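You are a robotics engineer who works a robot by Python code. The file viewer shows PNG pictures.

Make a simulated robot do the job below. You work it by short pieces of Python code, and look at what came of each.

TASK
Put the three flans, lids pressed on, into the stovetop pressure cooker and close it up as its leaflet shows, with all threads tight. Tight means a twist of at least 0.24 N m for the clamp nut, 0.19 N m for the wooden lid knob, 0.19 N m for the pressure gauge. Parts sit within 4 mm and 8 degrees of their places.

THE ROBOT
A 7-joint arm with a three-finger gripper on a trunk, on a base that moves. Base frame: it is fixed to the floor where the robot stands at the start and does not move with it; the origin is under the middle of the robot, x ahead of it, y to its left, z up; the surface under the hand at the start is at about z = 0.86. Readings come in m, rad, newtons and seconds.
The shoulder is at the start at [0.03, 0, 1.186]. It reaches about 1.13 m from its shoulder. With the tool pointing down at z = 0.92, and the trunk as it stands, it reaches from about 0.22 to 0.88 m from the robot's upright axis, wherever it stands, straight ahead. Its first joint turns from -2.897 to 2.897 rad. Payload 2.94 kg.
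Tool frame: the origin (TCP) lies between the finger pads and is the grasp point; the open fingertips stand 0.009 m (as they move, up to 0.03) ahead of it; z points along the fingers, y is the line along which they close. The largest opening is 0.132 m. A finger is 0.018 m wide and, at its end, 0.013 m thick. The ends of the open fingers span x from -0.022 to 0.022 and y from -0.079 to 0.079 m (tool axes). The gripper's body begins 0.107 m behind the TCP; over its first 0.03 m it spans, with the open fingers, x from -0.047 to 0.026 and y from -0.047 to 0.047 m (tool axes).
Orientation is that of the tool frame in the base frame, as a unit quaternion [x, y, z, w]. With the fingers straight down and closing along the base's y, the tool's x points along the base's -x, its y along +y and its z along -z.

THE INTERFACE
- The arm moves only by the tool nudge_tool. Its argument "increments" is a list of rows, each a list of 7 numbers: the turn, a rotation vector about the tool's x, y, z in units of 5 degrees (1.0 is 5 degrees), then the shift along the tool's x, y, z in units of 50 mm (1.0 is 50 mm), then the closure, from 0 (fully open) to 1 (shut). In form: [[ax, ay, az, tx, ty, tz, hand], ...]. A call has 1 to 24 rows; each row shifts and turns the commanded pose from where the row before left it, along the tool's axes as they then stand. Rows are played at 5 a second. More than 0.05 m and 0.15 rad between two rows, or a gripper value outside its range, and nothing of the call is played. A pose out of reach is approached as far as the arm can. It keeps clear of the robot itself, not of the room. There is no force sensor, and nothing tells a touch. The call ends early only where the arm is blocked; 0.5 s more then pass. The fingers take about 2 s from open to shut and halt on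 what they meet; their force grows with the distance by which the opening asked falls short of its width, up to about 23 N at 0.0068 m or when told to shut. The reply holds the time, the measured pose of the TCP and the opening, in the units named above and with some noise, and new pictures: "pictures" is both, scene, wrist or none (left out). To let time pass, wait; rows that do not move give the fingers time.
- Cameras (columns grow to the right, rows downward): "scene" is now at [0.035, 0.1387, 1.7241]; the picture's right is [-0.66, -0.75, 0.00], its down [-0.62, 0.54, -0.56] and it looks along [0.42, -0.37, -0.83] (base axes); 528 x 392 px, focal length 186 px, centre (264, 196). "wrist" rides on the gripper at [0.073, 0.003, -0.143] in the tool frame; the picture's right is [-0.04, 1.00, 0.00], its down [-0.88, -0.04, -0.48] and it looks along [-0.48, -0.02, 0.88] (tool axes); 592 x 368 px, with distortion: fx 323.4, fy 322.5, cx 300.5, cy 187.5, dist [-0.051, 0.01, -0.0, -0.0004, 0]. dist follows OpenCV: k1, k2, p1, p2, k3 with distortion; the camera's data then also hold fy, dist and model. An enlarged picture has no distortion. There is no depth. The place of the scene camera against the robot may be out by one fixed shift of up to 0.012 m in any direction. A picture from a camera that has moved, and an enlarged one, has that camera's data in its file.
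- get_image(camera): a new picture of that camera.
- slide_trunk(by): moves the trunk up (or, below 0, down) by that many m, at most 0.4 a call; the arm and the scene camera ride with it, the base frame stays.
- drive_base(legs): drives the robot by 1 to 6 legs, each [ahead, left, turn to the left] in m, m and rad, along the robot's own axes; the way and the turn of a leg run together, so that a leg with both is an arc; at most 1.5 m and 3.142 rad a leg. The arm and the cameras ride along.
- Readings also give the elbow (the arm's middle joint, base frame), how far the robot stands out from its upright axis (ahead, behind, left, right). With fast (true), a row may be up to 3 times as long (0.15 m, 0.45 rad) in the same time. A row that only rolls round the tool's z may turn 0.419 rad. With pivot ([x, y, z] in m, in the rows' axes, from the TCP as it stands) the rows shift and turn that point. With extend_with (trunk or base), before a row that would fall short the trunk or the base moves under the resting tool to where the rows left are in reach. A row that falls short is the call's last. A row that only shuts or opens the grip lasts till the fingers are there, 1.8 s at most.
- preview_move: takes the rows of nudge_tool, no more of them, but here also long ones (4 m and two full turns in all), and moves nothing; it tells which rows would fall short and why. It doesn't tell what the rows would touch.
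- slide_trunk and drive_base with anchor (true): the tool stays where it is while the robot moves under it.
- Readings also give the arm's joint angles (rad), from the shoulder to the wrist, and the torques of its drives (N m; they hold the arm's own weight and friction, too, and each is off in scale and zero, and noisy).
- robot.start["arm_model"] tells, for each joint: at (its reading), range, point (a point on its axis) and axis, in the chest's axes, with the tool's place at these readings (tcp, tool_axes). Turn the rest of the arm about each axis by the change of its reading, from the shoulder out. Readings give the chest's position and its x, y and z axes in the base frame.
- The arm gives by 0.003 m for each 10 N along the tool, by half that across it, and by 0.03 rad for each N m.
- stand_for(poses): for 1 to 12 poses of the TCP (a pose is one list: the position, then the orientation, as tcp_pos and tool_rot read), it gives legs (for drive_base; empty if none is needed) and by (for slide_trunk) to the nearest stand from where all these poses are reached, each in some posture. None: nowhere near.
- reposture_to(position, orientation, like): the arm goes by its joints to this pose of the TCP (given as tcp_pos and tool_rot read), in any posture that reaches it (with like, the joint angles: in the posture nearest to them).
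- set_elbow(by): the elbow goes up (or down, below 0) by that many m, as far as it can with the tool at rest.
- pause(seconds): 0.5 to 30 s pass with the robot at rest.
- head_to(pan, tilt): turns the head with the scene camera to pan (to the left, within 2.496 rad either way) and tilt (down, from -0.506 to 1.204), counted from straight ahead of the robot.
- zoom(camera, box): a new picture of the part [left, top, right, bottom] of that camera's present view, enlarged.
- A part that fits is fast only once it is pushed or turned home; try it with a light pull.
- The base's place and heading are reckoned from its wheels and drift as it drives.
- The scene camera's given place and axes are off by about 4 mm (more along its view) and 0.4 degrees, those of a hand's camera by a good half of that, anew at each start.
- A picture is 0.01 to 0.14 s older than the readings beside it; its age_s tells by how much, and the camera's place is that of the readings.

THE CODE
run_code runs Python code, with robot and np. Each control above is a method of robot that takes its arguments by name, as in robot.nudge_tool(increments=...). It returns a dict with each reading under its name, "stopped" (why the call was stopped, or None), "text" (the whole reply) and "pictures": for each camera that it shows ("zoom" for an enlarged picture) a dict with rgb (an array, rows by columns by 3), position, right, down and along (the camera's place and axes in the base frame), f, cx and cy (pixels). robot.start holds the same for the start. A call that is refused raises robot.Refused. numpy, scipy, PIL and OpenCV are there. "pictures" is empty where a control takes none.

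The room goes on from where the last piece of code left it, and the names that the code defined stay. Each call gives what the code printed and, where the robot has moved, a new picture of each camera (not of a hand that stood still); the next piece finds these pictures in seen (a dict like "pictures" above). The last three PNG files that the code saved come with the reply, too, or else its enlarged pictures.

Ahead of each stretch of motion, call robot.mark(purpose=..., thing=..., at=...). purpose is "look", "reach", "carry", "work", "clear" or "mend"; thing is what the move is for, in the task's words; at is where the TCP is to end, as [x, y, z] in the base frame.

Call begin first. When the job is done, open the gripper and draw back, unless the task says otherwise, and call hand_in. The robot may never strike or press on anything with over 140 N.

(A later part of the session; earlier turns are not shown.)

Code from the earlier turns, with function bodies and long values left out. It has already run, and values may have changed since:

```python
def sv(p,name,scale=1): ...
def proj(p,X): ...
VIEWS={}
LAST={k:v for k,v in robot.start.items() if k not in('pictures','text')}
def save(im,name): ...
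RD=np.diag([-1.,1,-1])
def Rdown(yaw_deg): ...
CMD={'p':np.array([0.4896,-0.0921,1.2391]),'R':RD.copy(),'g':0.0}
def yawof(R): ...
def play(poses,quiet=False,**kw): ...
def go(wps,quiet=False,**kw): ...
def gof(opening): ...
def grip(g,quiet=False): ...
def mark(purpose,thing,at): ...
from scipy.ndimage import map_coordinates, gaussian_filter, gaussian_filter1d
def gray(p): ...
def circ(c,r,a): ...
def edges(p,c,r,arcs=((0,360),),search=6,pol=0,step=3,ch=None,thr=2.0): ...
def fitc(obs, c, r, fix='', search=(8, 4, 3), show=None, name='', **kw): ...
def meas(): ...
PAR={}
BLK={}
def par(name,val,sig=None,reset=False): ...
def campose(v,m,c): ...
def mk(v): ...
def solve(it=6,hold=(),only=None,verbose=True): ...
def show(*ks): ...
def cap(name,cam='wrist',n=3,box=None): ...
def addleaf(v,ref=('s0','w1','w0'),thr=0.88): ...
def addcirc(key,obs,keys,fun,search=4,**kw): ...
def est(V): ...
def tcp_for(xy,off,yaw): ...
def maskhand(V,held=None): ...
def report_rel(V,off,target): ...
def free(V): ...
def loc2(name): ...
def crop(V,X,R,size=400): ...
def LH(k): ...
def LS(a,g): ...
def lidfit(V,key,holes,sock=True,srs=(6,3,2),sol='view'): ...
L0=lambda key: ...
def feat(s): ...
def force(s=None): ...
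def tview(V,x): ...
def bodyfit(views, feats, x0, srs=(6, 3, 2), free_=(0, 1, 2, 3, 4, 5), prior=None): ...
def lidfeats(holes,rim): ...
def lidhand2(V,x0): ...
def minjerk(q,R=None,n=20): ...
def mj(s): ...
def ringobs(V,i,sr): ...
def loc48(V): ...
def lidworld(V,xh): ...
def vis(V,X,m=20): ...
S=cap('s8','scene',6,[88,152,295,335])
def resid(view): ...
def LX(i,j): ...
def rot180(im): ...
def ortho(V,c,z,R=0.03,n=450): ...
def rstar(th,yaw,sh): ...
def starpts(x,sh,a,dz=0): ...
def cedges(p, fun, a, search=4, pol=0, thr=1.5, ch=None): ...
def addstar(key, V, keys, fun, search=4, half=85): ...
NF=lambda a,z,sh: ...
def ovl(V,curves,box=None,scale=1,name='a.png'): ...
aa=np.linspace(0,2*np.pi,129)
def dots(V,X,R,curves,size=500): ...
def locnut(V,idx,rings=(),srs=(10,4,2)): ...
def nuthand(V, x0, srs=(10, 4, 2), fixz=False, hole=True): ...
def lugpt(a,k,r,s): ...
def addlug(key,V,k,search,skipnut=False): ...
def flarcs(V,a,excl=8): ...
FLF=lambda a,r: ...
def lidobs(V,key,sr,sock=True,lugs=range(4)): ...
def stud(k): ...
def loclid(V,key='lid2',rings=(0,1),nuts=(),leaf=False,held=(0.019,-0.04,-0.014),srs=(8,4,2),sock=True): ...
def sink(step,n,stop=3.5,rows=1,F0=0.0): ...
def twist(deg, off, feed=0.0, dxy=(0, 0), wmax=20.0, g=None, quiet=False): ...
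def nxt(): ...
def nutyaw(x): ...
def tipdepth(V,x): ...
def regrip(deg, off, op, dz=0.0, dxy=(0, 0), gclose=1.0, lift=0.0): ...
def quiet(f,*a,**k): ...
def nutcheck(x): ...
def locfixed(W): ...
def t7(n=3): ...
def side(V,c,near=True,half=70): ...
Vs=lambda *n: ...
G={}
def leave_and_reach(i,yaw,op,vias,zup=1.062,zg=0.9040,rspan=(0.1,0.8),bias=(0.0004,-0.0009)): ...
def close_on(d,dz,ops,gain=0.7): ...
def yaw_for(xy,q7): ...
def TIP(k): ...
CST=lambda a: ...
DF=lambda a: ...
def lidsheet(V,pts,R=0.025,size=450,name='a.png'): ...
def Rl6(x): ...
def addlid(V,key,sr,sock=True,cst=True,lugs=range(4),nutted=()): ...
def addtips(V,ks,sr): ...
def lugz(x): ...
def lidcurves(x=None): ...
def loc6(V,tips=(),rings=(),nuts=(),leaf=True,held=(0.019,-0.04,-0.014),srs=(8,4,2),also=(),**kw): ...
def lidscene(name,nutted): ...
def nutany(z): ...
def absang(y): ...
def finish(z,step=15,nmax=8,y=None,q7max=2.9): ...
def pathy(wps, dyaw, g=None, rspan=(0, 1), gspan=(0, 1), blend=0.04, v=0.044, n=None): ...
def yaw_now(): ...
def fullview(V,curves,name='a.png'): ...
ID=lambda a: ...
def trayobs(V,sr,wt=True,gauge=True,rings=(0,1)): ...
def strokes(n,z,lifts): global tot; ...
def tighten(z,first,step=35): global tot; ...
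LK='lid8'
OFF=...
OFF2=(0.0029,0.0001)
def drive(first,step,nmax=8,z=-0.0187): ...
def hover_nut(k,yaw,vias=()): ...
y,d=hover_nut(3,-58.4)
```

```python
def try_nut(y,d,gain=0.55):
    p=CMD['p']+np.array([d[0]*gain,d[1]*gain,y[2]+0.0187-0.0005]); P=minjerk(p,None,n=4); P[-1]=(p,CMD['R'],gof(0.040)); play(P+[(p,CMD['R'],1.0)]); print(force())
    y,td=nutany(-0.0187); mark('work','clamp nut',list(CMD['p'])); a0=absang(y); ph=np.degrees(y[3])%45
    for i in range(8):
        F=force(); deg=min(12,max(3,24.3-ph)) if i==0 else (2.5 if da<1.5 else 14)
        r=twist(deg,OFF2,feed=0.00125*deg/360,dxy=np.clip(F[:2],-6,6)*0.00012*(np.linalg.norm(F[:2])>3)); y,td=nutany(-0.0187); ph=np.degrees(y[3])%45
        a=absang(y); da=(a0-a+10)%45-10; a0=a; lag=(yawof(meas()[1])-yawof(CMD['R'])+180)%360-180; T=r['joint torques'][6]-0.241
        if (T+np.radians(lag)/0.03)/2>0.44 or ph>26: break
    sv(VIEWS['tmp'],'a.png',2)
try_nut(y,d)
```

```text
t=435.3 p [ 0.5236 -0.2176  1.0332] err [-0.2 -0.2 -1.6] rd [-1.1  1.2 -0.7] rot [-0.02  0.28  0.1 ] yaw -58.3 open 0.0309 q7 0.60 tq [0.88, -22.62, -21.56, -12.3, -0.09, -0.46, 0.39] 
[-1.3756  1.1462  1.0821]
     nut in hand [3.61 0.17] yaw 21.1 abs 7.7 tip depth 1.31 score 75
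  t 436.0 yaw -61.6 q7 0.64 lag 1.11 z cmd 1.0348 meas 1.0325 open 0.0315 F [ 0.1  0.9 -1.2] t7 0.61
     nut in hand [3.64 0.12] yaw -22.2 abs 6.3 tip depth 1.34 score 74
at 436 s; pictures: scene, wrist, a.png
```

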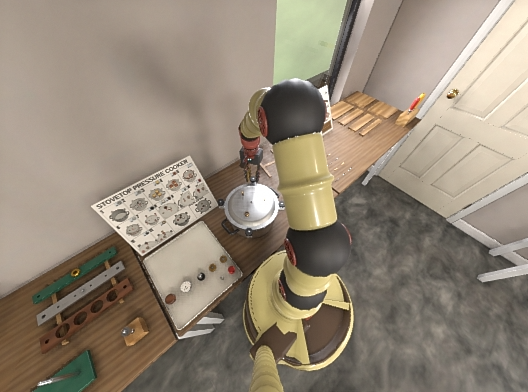

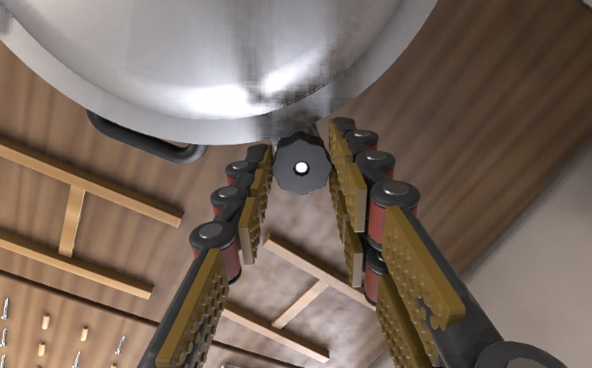

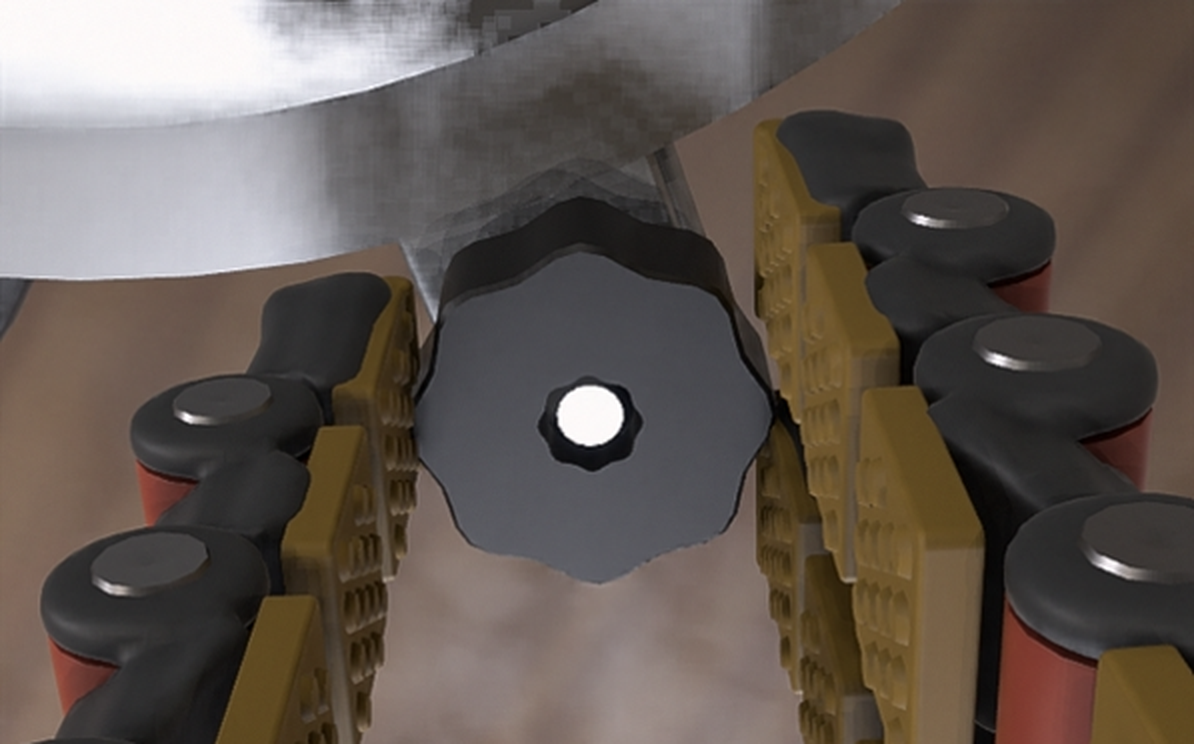

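```python
def ALLV(*n): return [dict(VIEWS[k],valid=np.ones_like(VIEWS[k]['valid'])) for k in n]
print([k for k in VIEWS if k.startswith('w')][-16:])
Vk=VIEWS['w82']; print(est(Vk)[0])
kc=G['knob']; a=aa[::2]
G['knob']=fitc(ALLV('w82','w83','w51','w29')+[S],kc[:3],kc[3],search=(8,4,2),name='knob top',step=5); kc=G['knob']
def sil(c,prof): return [circ([c[0],c[1],z],r,a) for r,z in prof]
kp=[(0.015,0.904),(0.019,0.900),(0.019,0.8885),(0.0114,0.8678)]; gp=[(0.019,0.8994),(0.021,0.898),(0.021,0.8835),(0.0099,0.8678)]
ims=[dots(VIEWS[v],[kc[0],kc[1],0.888],0.032,sil(kc,kp),475) for v in('w82','w51','w52','w84')]
gc=G['gauge']; im2=[dots(VIEWS[v],[gc[0],gc[1],0.886],0.032,sil(gc,gp),475) for v in('w82','w54','w7','w84')]
save(np.vstack([np.hstack(ims),np.hstack(im2)]),'a.png')
# studs on the lid, in the lid's frame
def lidview(nm,key): return tview(dict(VIEWS[nm],valid=np.ones_like(VIEWS[nm]['valid'])),PAR[key] if len(PAR[key])==6 else np.r_[PAR[key],0,0])
LV=[lidview('w50','lid2'),lidview('w81','lid7'),lidview('w84','lid8'),lidview('w85','lid8')]
gs=fitc(LV,[0.062*np.cos(np.radians(240)),0.062*np.sin(np.radians(240)),0.0245],0.004,search=(8,4,2),name='gauge stud',step=12)
ve=fitc(LV[2:]+[lidview('s17','lid7')],[0.062,0,0.040],0.002,search=(8,4,2),name='vent',step=15,fix='xy')
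im3=[dots(Q,gs[:3]-[0,0,0.005],0.014,[circ(gs[:3],gs[3],aa[::4]),circ([gs[0],gs[1],0.014],0.005,aa[::4])],380) for Q in LV[:3]]+[dots(Q,[0.062,0,0.027],0.022,[circ(ve[:3],ve[3],aa[::8]),circ([0.062,0,0.014],0.004,aa[::4])],380) for Q in LV[2:]]
save(np.hstack(im3),'b.png')
```

```text
['w71', 'w72', 'w73', 'w74', 'w75', 'w76', 'w77', 'w78', 'w79', 'w80', 'w81', 'w82', 'w83', 'w84', 'w85', 'w86']
[0.2725 0.3642 0.9033]
knob top c [0.3408 0.3633 0.9051] r 0.0153 n [54, 65, 61, 21, 45] med|res| 0.33 px inl 0.84
gauge stud c [-0.0309 -0.0535  0.0242] r 0.0039 n [22, 24, 29, 28] med|res| 0.16 px inl 0.99
vent c [0.062  0.     0.0388] r 0.0022 n [19, 21, 20] med|res| 0.71 px inl 0.67
at 436 s; pictures: a.png, b.png
```

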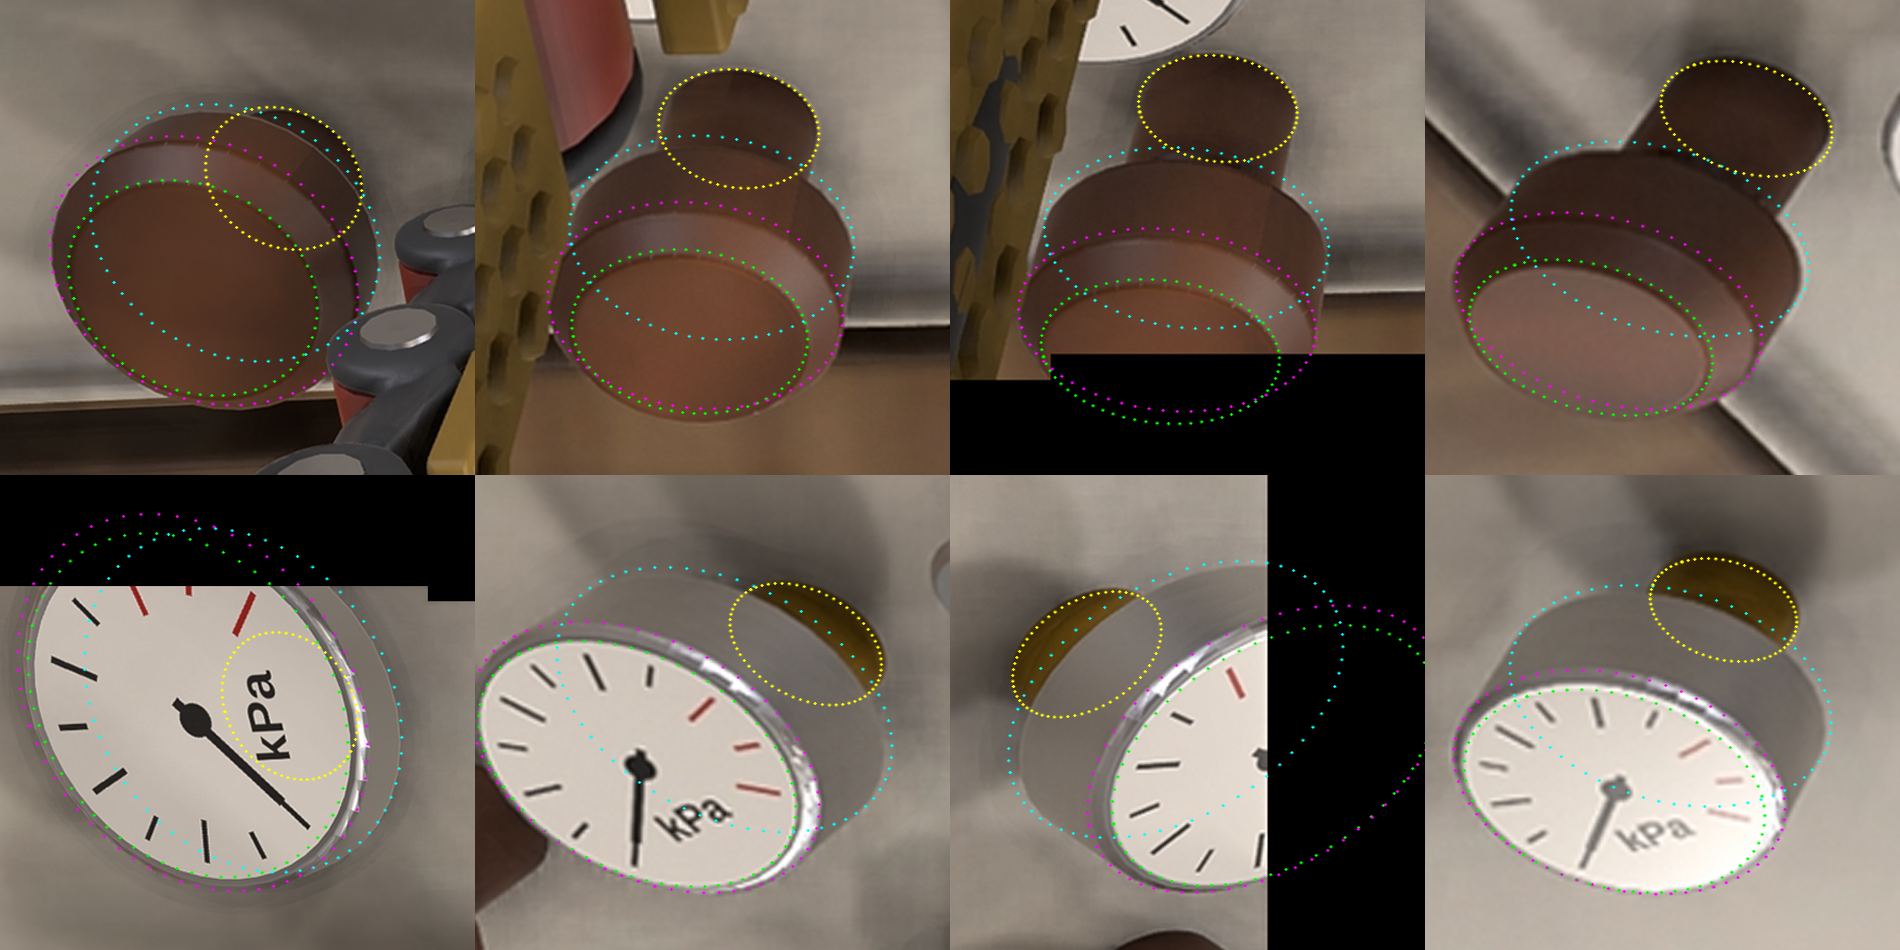

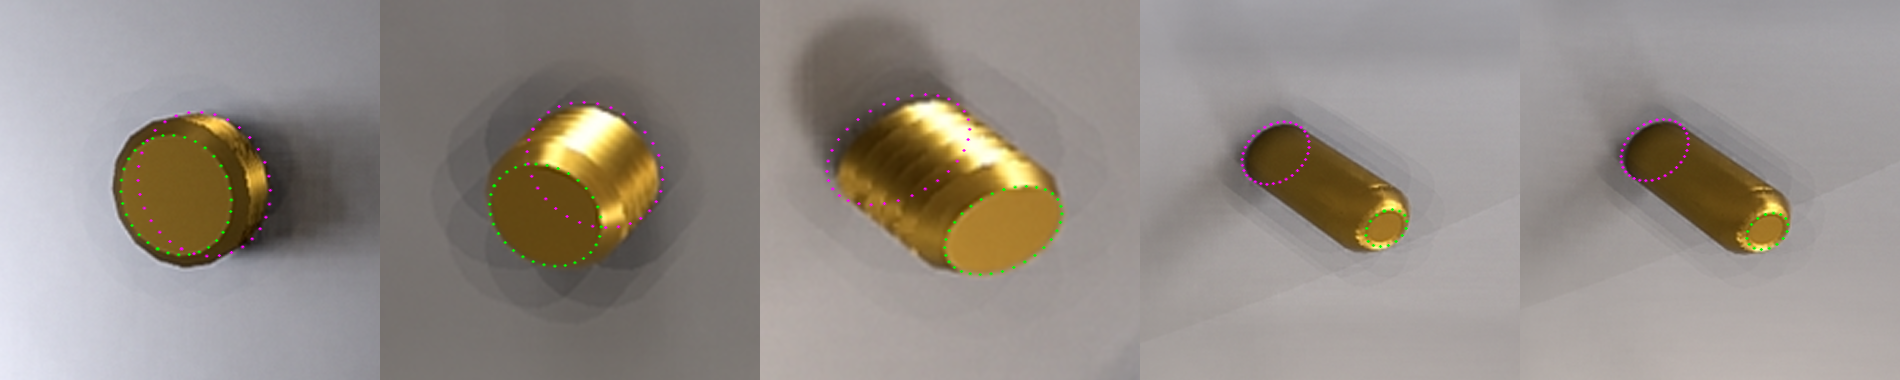

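```python
G['gauge']=fitc(ALLV('w54','w55','w57','w7','w79','w80','w82','w84')+[S],G['gauge'][:3],0.019,search=(4,2),name='dial',pol=-1,step=5); PAR['gT']=G['gauge'].copy(); par('kT',G['knob'],reset=True)
yaw=80; xy=tcp_for(G['gauge'],(0.001,0.0003),yaw)-np.array([0.0,-0.002]); zg=0.916
mark('clear','clamp nut',[*CMD['p'][:2],1.07]); grip(gof(0.044),True)
mark('reach','pressure gauge',[*xy,zg])
P=pathy([(*CMD['p'][:2],1.088),(0.39,0.09,1.085),(*xy,1.0),(*xy,zg)],yaw-yaw_now(),g=gof(0.056),rspan=(0.03,0.86),gspan=(0.1,0.5),blend=0.04,v=0.04); print(len(P)); play(P)
V=cap(nxt()); maskhand(V)
def loctray(V,keys,srs=(14,6,2),rings=()):
    for sr in srs:
        n=[addcirc(k,[V],[k],ID,sr,step=8,**(dict(pol=-1) if k=='gT' else {})) for k in keys]+[ringobs(V,i,sr) for i in rings]; solve(only=['v_'+V['name']],verbose=False)
    print(n,np.round(PAR['v_'+V['name']][:3]*1e3,2),np.round(solve.sd['v_'+V['name']][:3]*1e3,2),[(k_,round(float(np.median(np.abs(r))),2)) for k_,r in resid(V['name'])])
loctray(V,['gT','wtT','kT']); d=report_rel(V,(0.001,0.0003),G['gauge'])
fullview(V,[circ(PAR[k_][:3],PAR[k_][3],aa[::4]) for k_ in('gT','wtT','kT')])
```

```text
dial c [0.3405 0.2962 0.8991] r 0.0190 n [72, 72, 72, 35, 42, 72, 40, 59, 72] med|res| 0.22 px inl 0.89
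23
t=442.5 p [0.3392 0.2957 0.9122] err [-1.4 -1.5 -3.8] rd [-0.7  2.   0.6] rot [-0.06  0.1  -0.  ] yaw 80.0 open 0.0561 q7 -0.64 tq [0.92, -19.86, -18.06, -7.72, -0.11, 0.18, 0.17] 
[[45], [44], [34]] [-0.75  1.35 -0.43] [0.16 0.15 0.06] [('gT', 0.64), ('wtT', 0.61), ('kT', 0.28)]
tool [0.34   0.2963 0.9131] tool-cmd mm [-0.6  -0.82 -2.9 ] tilt [-0.12  0.13  0.04] needed shift mm [ 0.6  -1.18]
at 442 s; pictures: scene, wrist, a.png
```

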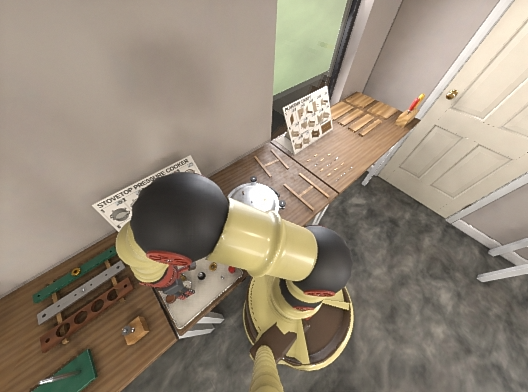

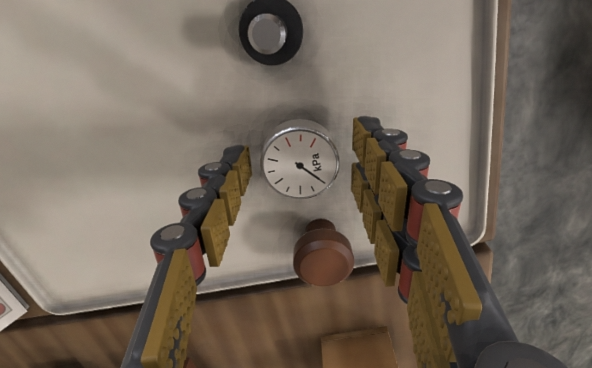

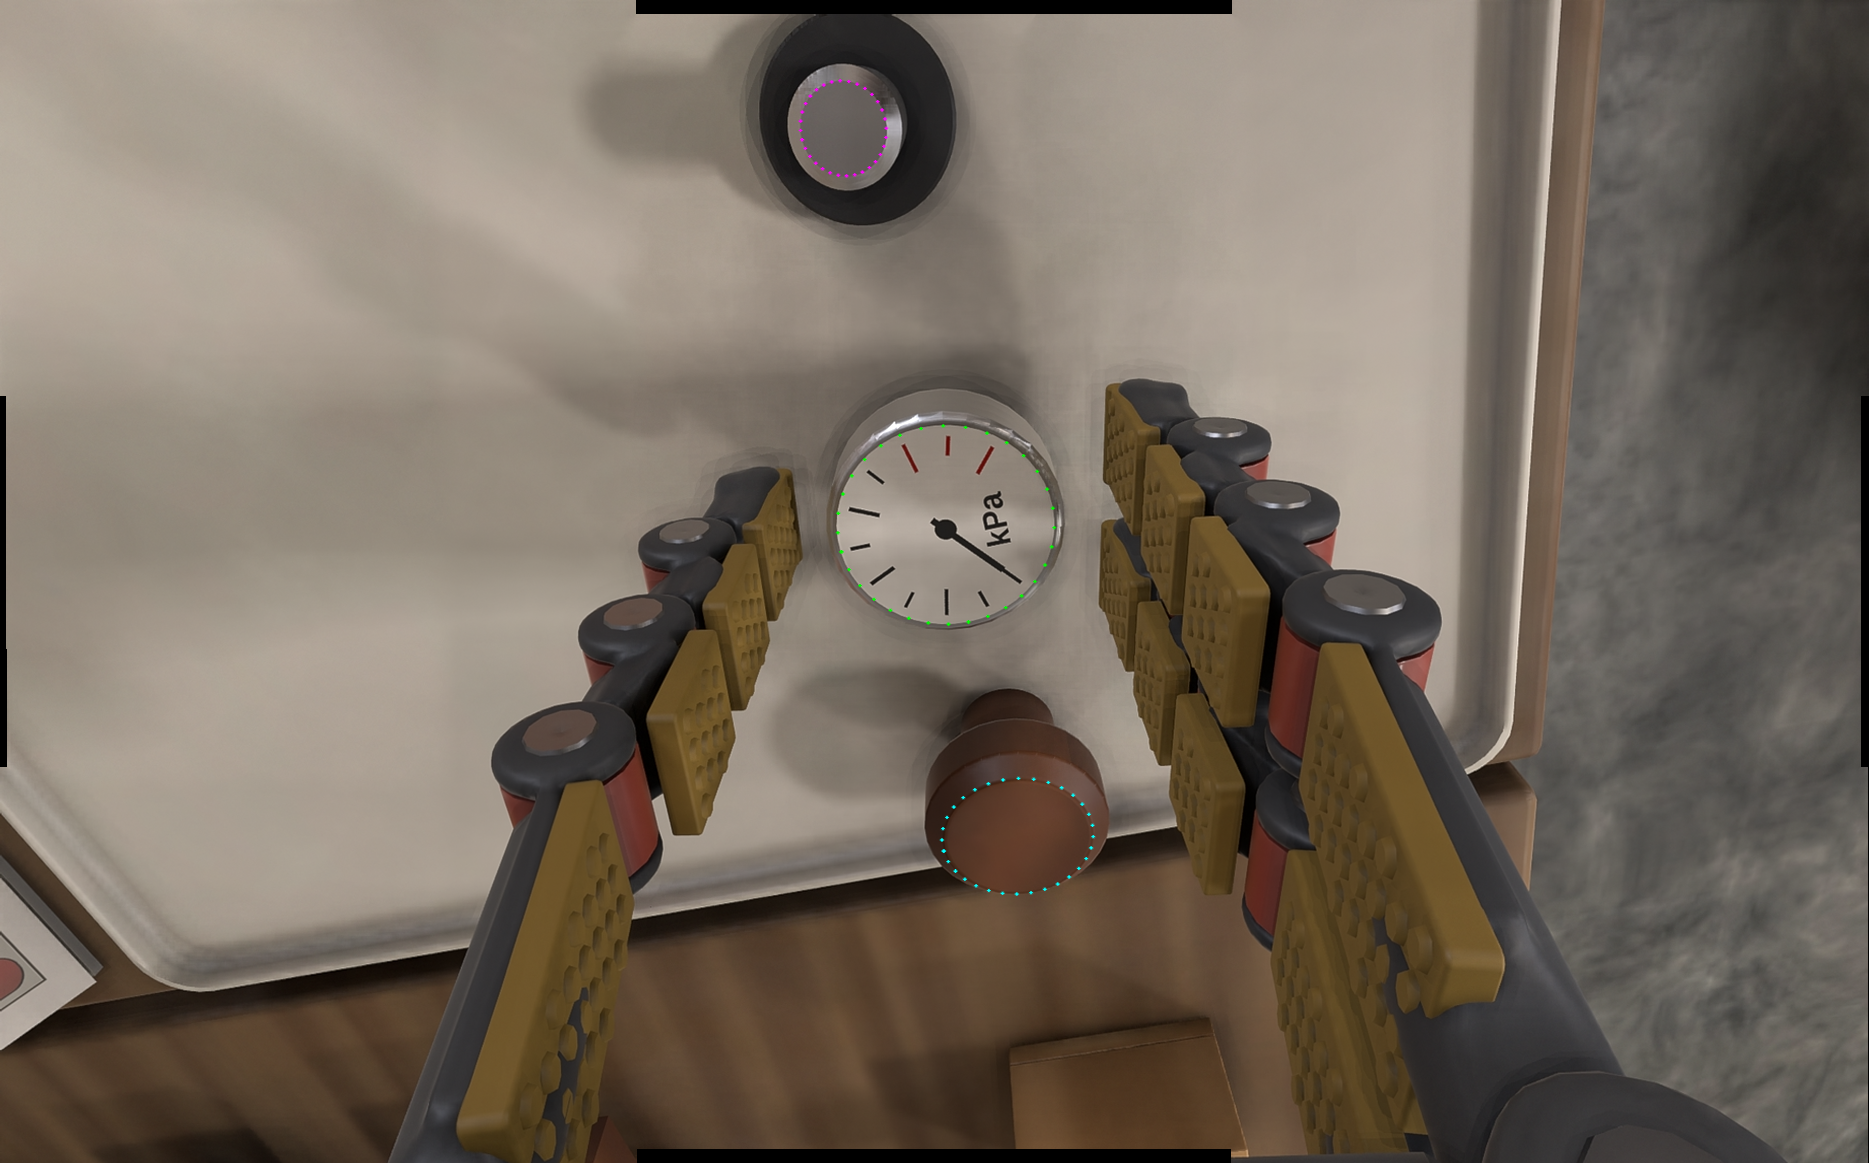

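```python
close_on(d,0.0,(0.050,0.046),gain=0.6); print(force())
V=cap(nxt()); maskhand(V,(0.023,-0.047,-0.012)); loctray(V,['wtT','kT']); pt,Rt=est(V); print(pt,'dial z in hand',G['gauge'][2]-pt[2])
def dialhand(V,x0,srs=(10,4,2)):
    H=free(V); x=quiet(fitc,[H],x0[:3],0.019,fix='r',search=srs,pol=-1,step=4)
    # the needle's heading
    ang=np.radians(np.arange(0,360,0.5)); Gy=gray(H).mean(2); pr=np.zeros(len(ang))
    for r_ in np.arange(0.003,0.0115,0.001):
        uv=proj(H,circ(x[:3],r_,ang)); pr+=map_coordinates(Gy,[uv[:,1],uv[:,0]],order=1)
    pr=gaussian_filter1d(pr,6,mode='wrap'); a_=np.degrees(ang[np.argmin(pr)])
    print('     dial in hand',np.round(x[:3]*1e3,2),'needle %.1f abs %.1f'%(a_,(a_+yawof(CMD['R']))%360)); dialhand.H=H; return np.r_[x[:3],np.radians(a_)]
xg=dialhand(V,[0.001,0.0003,G['gauge'][2]-pt[2]])
save(dots(dialhand.H,xg[:3],0.04,[circ(xg[:3],0.019,aa[::2]),circ(xg[:3]-[0,0,0.0158],0.0207,aa[::2])],900),'a.png')
```

```text
t=443.9 p [0.3389 0.2949 0.9137] err [-2.1 -1.5 -2.3] rd [-1.  -0.7 -1. ] rot [-0.01  0.15  0.01] yaw 80.0 open 0.0414 q7 -0.64 tq [0.99, -20.27, -19.07, -7.93, -0.01, 0.07, 0.21] 
[ 0.0201  0.5388 -1.5527]
[[42], [32]] [-0.8  -0.65  0.6 ] [0.18 0.19 0.07] [('wtT', 0.12), ('kT', 1.61)]
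[0.3399 0.2948 0.913 ] dial z in hand -0.013915915562338177
     dial in hand [  0.34   0.11 -13.95] needle 50.5 abs 130.5
at 444 s; pictures: scene, wrist, a.png
```

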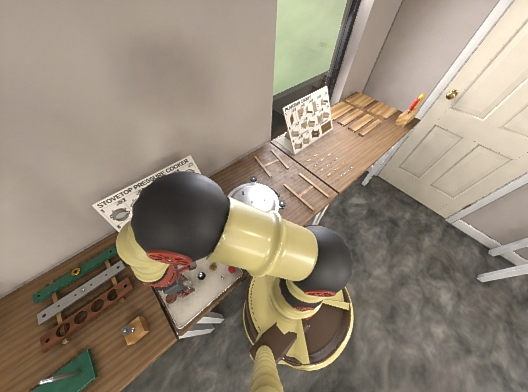

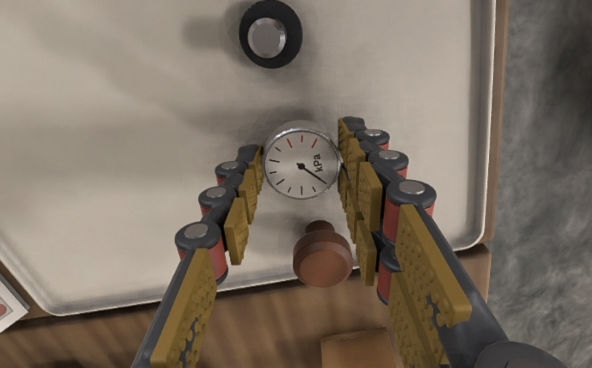

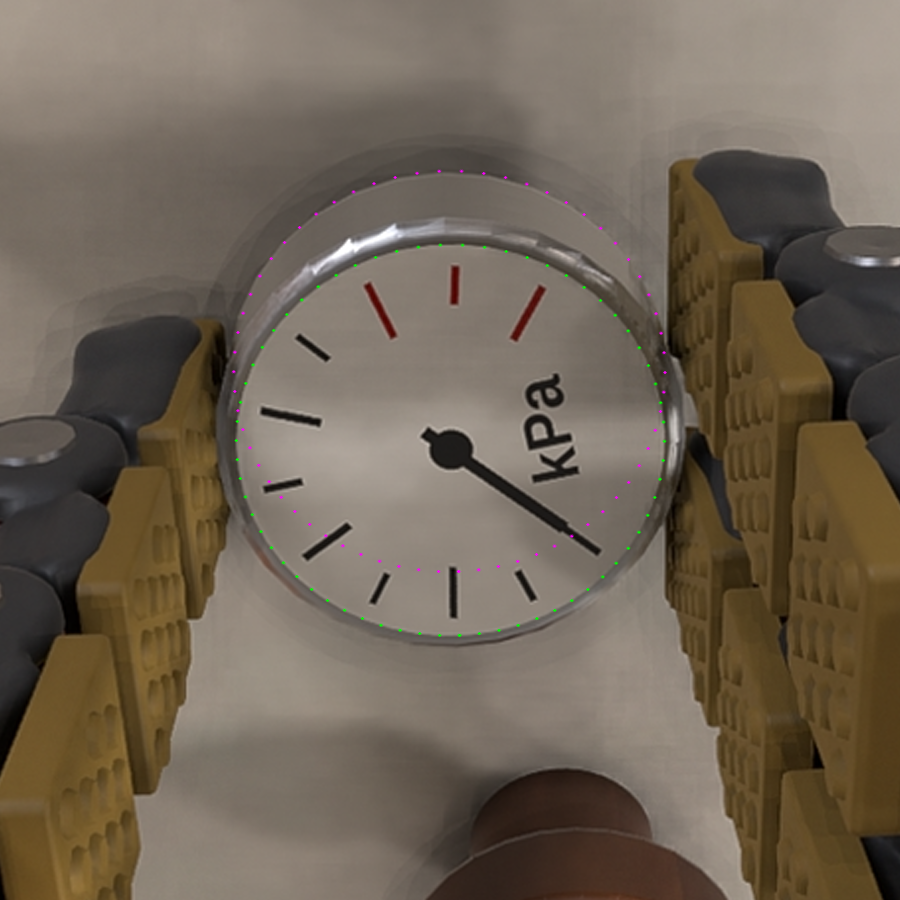

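```python
GH=0.0313
def onlid(v): return PAR[LK][:3]+Rl6(PAR[LK])@np.array(v)
GS=(0.062*np.cos(np.radians(240)),0.062*np.sin(np.radians(240)),0.0242); T_=onlid(GS)
yaw=yaw_for(T_,-2.86); xy=tcp_for(T_,xg,yaw)-np.array([0.0003,-0.0015]); zt=T_[2]-xg[2]+GH; print(T_,yaw,zt)
mark('carry','pressure gauge',[*xy,zt-0.005])
go([(*CMD['p'][:2],1.0),(0.36,0.10,1.095),(*xy,1.097),(*xy,zt+0.0075)],R=Rdown(yaw),rspan=(0.15,0.88),blend=0.04,v=0.042); print(force())
V=cap(nxt()); maskhand(V,(0.023,-0.047,-0.012)); x2=dialhand(V,xg); fullview(V,lidcurves())
```

```text
[ 0.3905 -0.1781  1.0196] 139.35232447341602 1.064817141916358
t=448.2 p [ 0.3879 -0.1792  1.0696] err [-2.6 -2.5 -2.7] rd [ 1.4  0.8 -1.1] rot [ 0.09 -0.31  0.13] yaw 139.5 open 0.0414 q7 -2.91 tq [0.15, -15.5, -17.73, -11.65, -0.21, -0.15, 0.36] 
[0.034  0.8848 0.3663]
     dial in hand [  0.29   0.13 -14.08] needle 50.5 abs 189.9
at 448 s; pictures: scene, wrist, a.png
```

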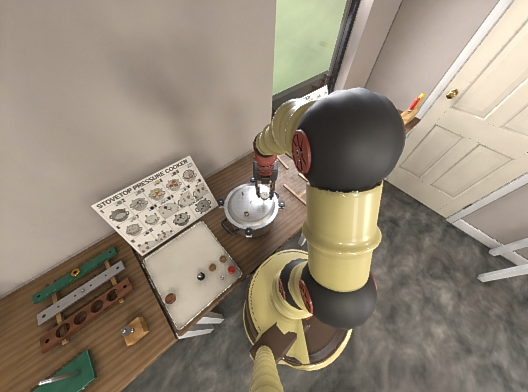

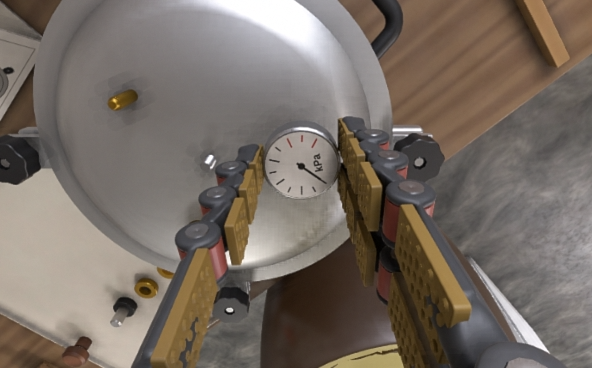

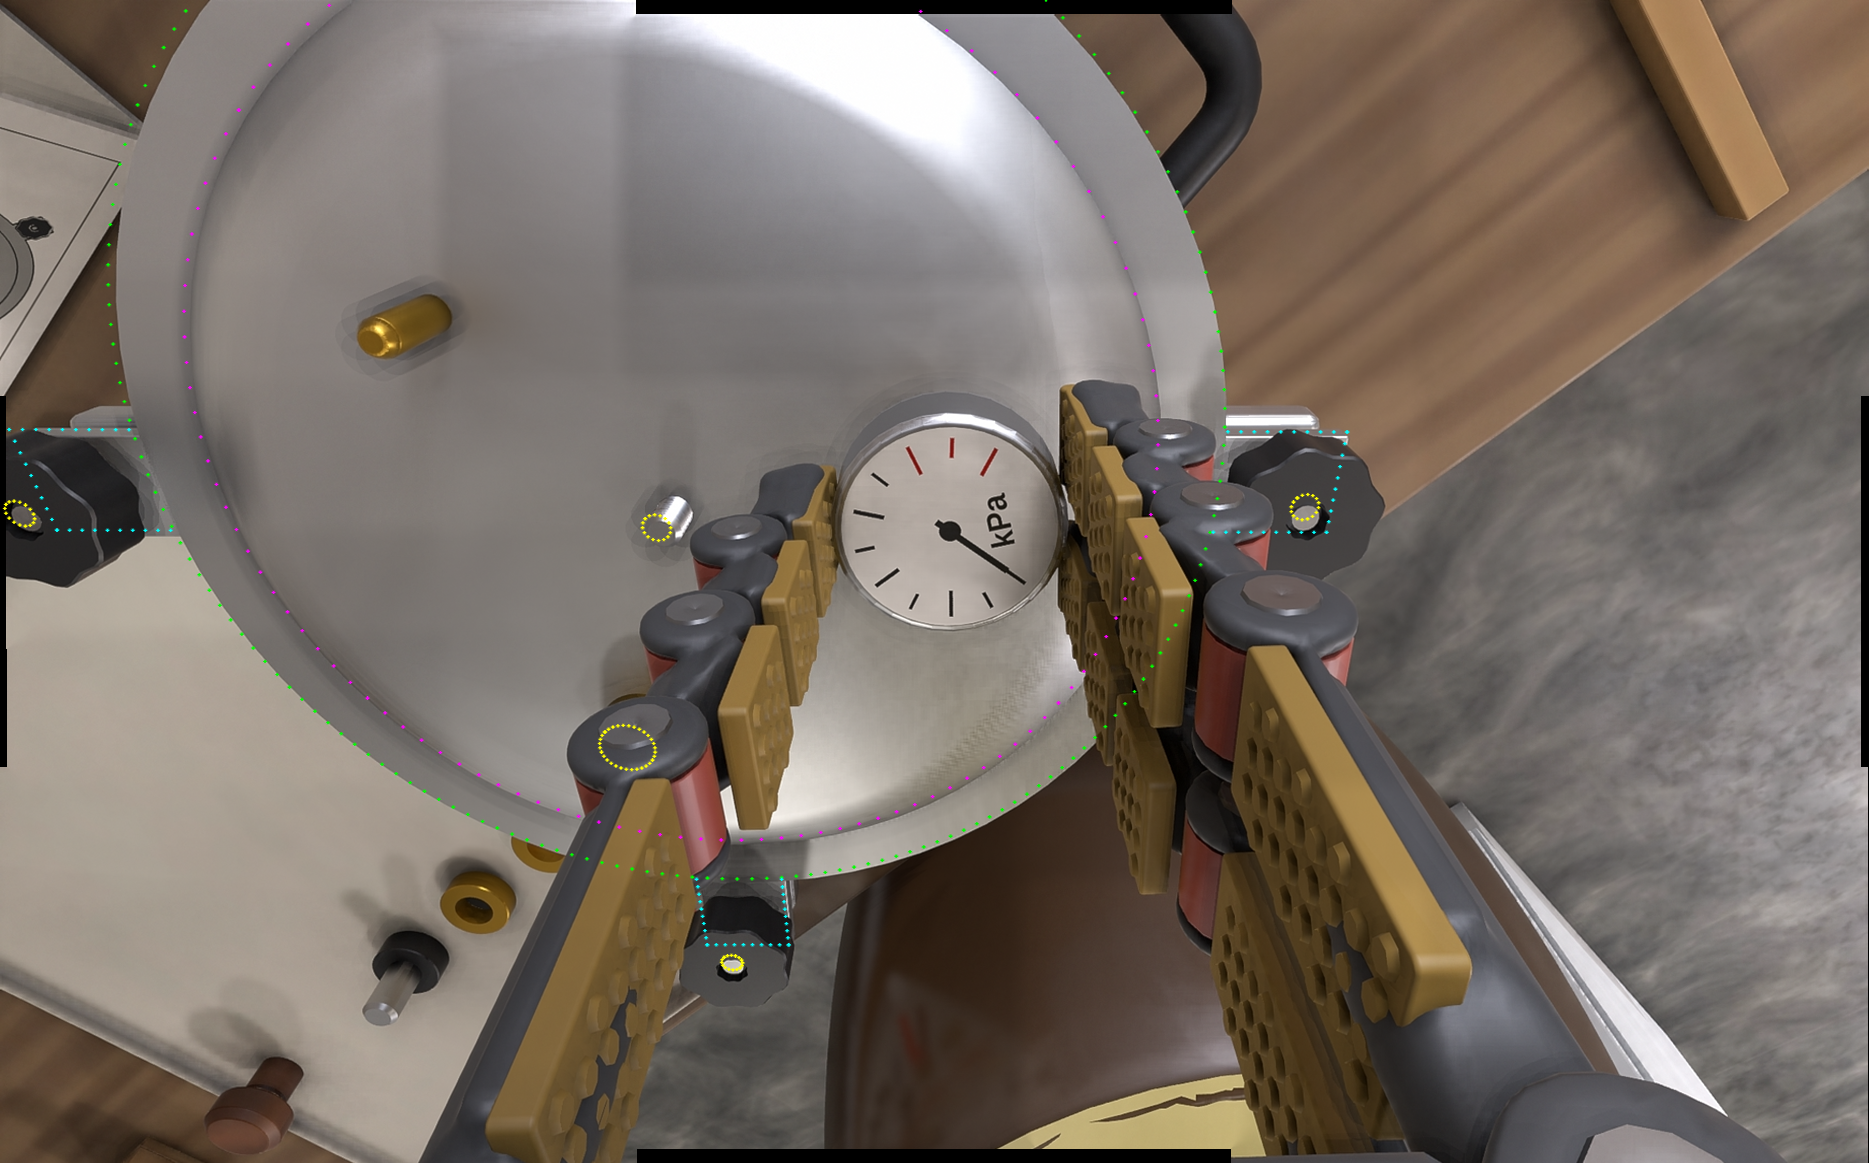

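```python
def addlidc(V,key,nm,c,arcs,sr,sg=0.7,**kw):
    T=tview(V,PAR[key]); uv=edges(T,np.array(c[:3]),c[3],arcs,sr,**kw)
    if len(uv)<6: BLK.pop(('x'+nm,V['name']),None); return 0
    Dd=np.stack([(uv[:,0]-V['cx'])/V['f'],(uv[:,1]-V['cy'])/V['f'],np.ones(len(uv))],1)
    def f(m,cc,x):
        P,R=campose(V,m,cc); Rl=Rl6(x); P=Rl.T@(P-x[:3]); d=Dd@(Rl.T@R).T; s=(c[2]-P[2])/d[:,2]; X=(P+d*s[:,None])[:,:2]
        return (np.hypot(X[:,0]-c[0],X[:,1]-c[1])-c[3])/s*V['f']/sg
    BLK[('x'+nm,V['name'])]=(f,[mk(V),'v_'+V['name'],key]); return len(uv)
def addvent(V,key,sr):
    cam=tview(V,PAR[key])['position']; a0=np.degrees(np.arctan2(cam[1],cam[0]-0.062))
    return [addlidc(V,key,'ventb',(0.062,0,0.015,0.004),((a0-85,a0+85),),sr,step=10,ch=(0,0,1),pol=1),addlidc(V,key,'ventt',(0.062,0,0.0372,0.004),((a0+180-85,a0+180+85),),sr,step=10,ch=(0,0,1),pol=1,sg=1.2)]
LK='lid9'; par(LK,[0.4199,-0.1235,0.9955,np.radians(1.8),0,0],[0.002,0.002,0.0006,0.01,0.002,0.002],reset=True)
W=cap('s20','scene',6,[88,150,300,335]); addleaf('s20'); solve(only=['v_s20'],verbose=False)
for sr in(12,6,3,2):
    m=trayobs(V,min(sr,6),gauge=False,rings=(1,)); n=addlid(V,LK,sr,nutted=(0,1,2,3),sock=False); vv=addvent(V,LK,sr); n2=addlid(W,LK,max(2,sr/3),cst=False,nutted=(0,1,2,3)); t2=trayobs(W,2,gauge=False)
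    solve(only=['v_'+V['name'],LK,'v_s20'],verbose=False)
print(m,n,vv,n2); show('v_'+V['name'],'v_s20',LK); print(np.degrees(PAR[LK][3:]),lugz(PAR[LK]))
print([(k_,round(float(np.median(np.abs(r))),2)) for k_,r in resid(V['name']) if not k_.startswith('lf')])
T_=onlid(GS); d=report_rel(V,x2,T_); print('over tip',(est(V)[0][2]+x2[2]-GH-T_[2])*1e3)
def lc2(): return lidcurves()+[np.vstack([np.array([onlid(p) for p in circ(c[:3],c[3],aa[::6])]) for c in((0.062,0,0.015,0.004),(0.062,0,0.0372,0.004),(0.062,0,0.0388,0.002),(*GS,0.004))])]
save(np.hstack([dots(V,X,R_,lc2(),450) for X,R_ in((onlid((0.062,0,0.027)),0.018),(onlid((0,0,0.022)),0.012),(onlid(lugpt(np.zeros(4),2,0.14,0.005)[0]),0.025),(onlid(lugpt(np.zeros(4),0,0.135,0)[0]),0.025))]),'a.png')
```

```text
[[0], [0]] {'fl': 79, 'foot': 25, 'cst': 7} [17, 0] {'fl': 73, 'foot': 54, 'sock': 30}
v_w89 [-0.38 -0.47 -1.19] [ 0.005 -0.014 -0.03 ] sd [0.26 0.36 0.24] [0.052 0.055 0.06 ]
v_s20 [ 0.37  0.28 -0.65] [ 0.011 -0.01   0.01 ] sd [0.38 0.5  0.22] [0.027 0.025 0.015]
lid9 [ 0.4192 -0.1233  0.9961  0.0278 -0.0008 -0.0024] sd mm [0.21 0.15 0.34 1.38 0.96 0.93]
[ 1.5921 -0.048  -0.1353] [0.62 0.16 0.34 0.8 ]
[('xventb', 0.79), ('lidfl', 0.33), ('lidfoot', 1.11), ('lidcst', 0.27)]
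tool [ 0.3889 -0.1796  1.0705] tool-cmd mm [-1.61 -2.86 -1.86] tilt [ 0.11 -0.34  0.15] needed shift mm [0.97 1.6 ]
over tip 4.823931607004006
at 448 s; pictures: a.png
```

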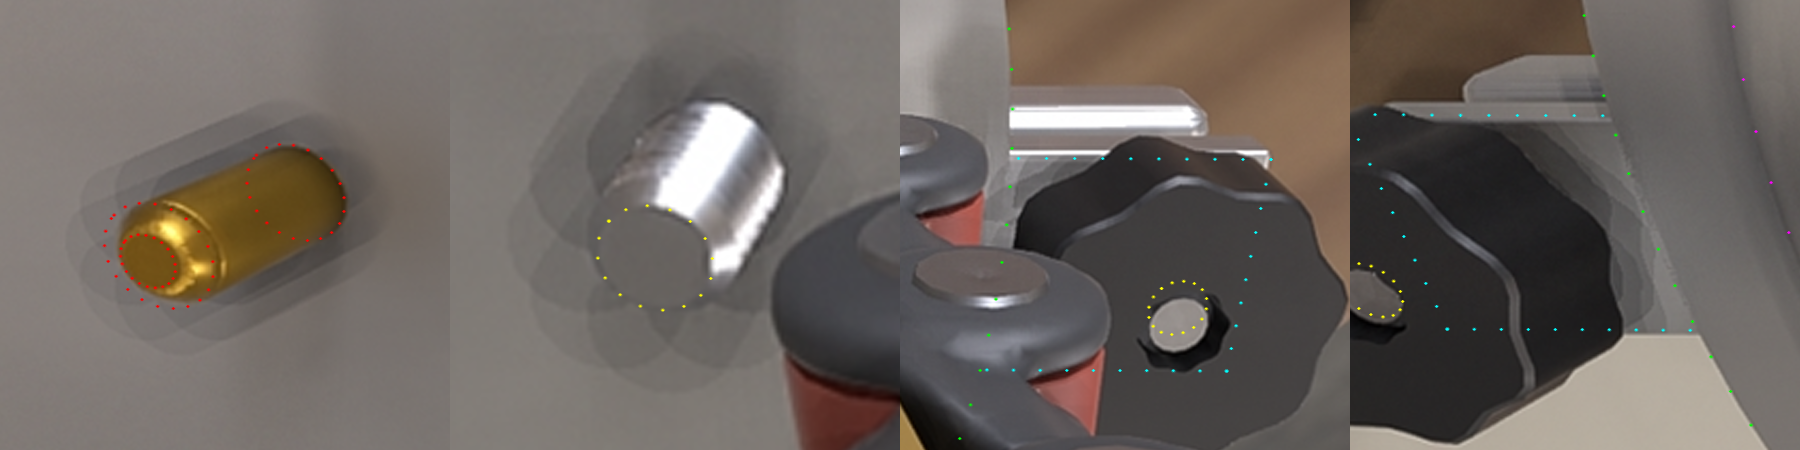

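```python
PAR[LK][3]=np.radians(1.86); xg=x2.copy()
def locl(V,held,srs=(10,5,3,2),sock=False,cst=True,vent=True,extra=None):
    maskhand(V,held)
    for sr in srs:
        n=addlid(V,LK,sr,nutted=(0,1,2,3),sock=sock,cst=cst); vv=addvent(V,LK,sr) if vent else 0; ex=extra(V,sr) if extra else 0; solve(only=['v_'+V['name']],verbose=False)
    print(' loc',n,vv,ex,'v',np.round(PAR['v_'+V['name']][:3]*1e3,2),'sd',np.round(solve.sd['v_'+V['name']][:3]*1e3,2),[(k_,round(float(np.median(np.abs(r))),2)) for k_,r in resid(V['name'])])
play(minjerk(CMD['p']+np.array([0.0006,0.0008,-0.0042]),None,n=4)); print(force())
V=cap(nxt()); locl(V,(0.023,-0.047,-0.012)); T_=onlid(GS); d=report_rel(V,xg,T_); h=est(V)[0][2]+xg[2]-GH-T_[2]; print('over tip',h*1e3)
save(np.hstack([dots(V,X,R_,lc2(),450) for X,R_ in((onlid((0.062,0,0.027)),0.018),(onlid((0,0,0.022)),0.012),(onlid(lugpt(np.zeros(4),2,0.14,0.005)[0]),0.025),(onlid(lugpt(np.zeros(4),0,0.135,0)[0]),0.025))]),'a.png')
```

```text
t=449.4 p [ 0.391  -0.1783  1.0645] err [-0.1 -2.4 -3.6] rd [-0.9  2.2  0.2] rot [ 0.03 -0.29  0.06] yaw 139.4 open 0.0414 q7 -2.90 tq [0.1, -14.67, -17.76, -11.96, -0.08, -0.13, 0.15] 
[-0.4033  0.4212  0.4815]
 loc {'fl': 76, 'foot': 23} [17, 0] 0 v [-1.2   1.9  -0.41] sd [0.14 0.2  0.06] [('xventb', 0.81), ('lidfl', 0.38), ('lidfoot', 0.92)]
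tool [ 0.3906 -0.1765  1.0657] tool-cmd mm [-0.46 -0.65 -2.37] tilt [ 0.02 -0.31  0.2 ] needed shift mm [-0.53 -1.52]
over tip 0.11084072548039892
at 449 s; pictures: scene, wrist, a.png
```

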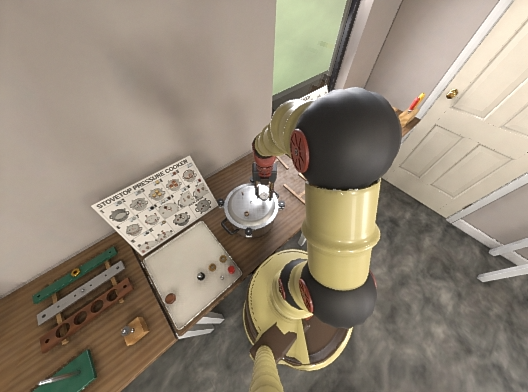

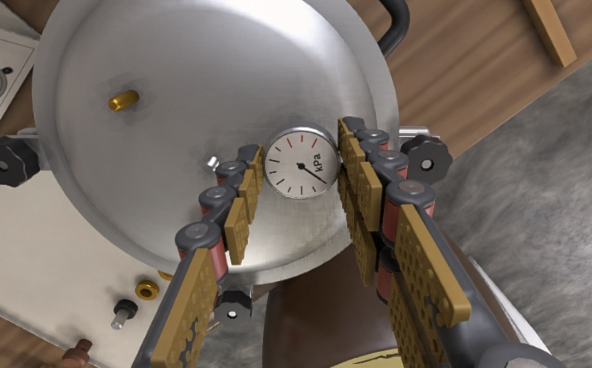

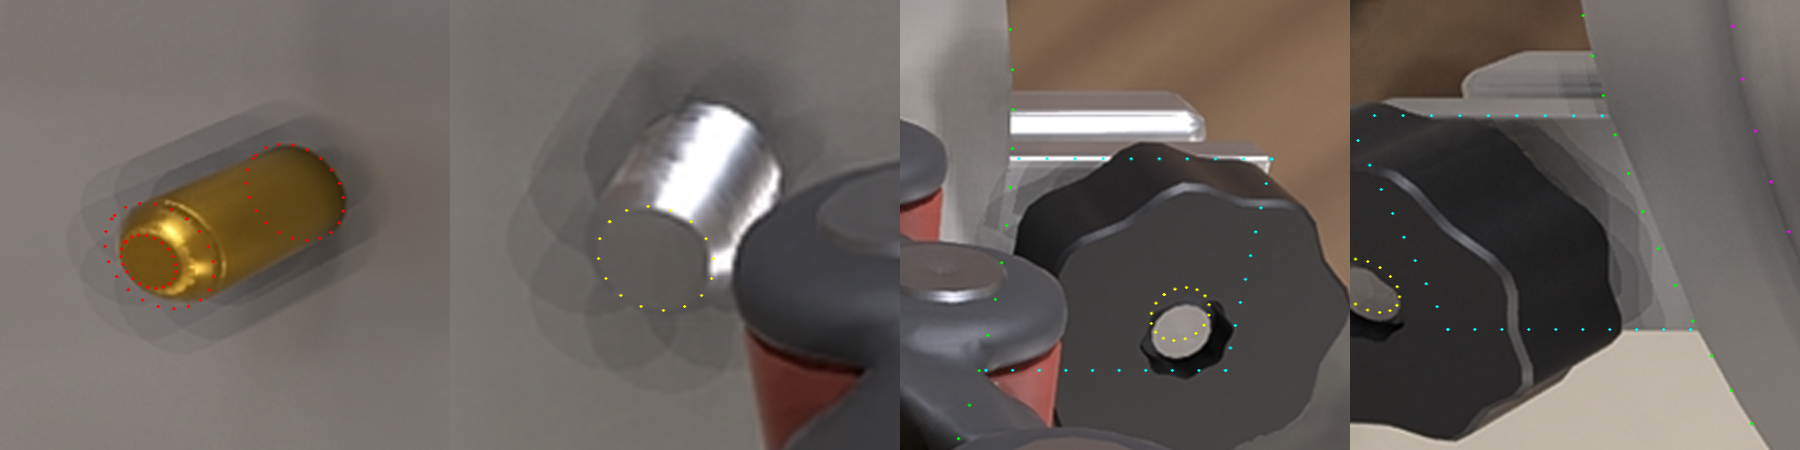

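```python
p0=CMD['p'].copy()
play([(p0+[-0.0003,-0.0009,-0.0002],CMD['R'],1.0),(p0+[-0.0004,-0.0011,-0.0015],CMD['R'],1.0),(p0+[-0.0004,-0.0011,-0.003],CMD['R'],1.0)]); F=force(); print(F)
if F[2]<3: sink(0.0018,4,3.0)
V=cap(nxt()); locl(V,(0.023,-0.047,-0.012)); x2=dialhand(V,xg); d=report_rel(V,x2,T_); print('foot over dome',(est(V)[0][2]+x2[2]-GH-onlid((GS[0],GS[1],0.015))[2])*1e3)
save(crop(free(V),xg[:3],0.06,800)['rgb'],'a.png')
```

```text
t=450.5 p [ 0.3904 -0.1787  1.0627] err [-0.3 -1.7 -2.5] rd [0.3 1.4 1.1] rot [ 0.17 -0.16  0.09] yaw 139.4 open 0.0414 q7 -2.90 tq [1.23, -15.66, -17.51, -11.85, 0.01, -0.29, 0.21] 
[-0.7652  0.6415  0.8872]
  cmd z 1.0633 meas 1.0605 1.0622 F [ 1.2  0.4 -1.7] t7 0.26
  cmd z 1.0615 meas 1.0602 1.0593 F [1.9 2.  0.1] t7 0.3
  cmd z 1.0597 meas 1.0602 1.0593 F [0.9 1.4 4.3] t7 0.25
 loc {'fl': 78, 'foot': 22} [17, 0] 0 v [-0.67  0.38 -0.51] sd [0.14 0.2  0.06] [('xventb', 0.76), ('lidfl', 0.29), ('lidfoot', 1.29)]
     dial in hand [ -0.79  -0.   -10.92] needle 53.5 abs 192.9
tool [ 0.3899 -0.1778  1.0608] tool-cmd mm [-0.81 -0.76  1.05] tilt [-0.04 -0.42  0.27] needed shift mm [-0.68  0.3 ]
foot over dome 7.489932311498526
at 453 s; pictures: scene, wrist, a.png
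```

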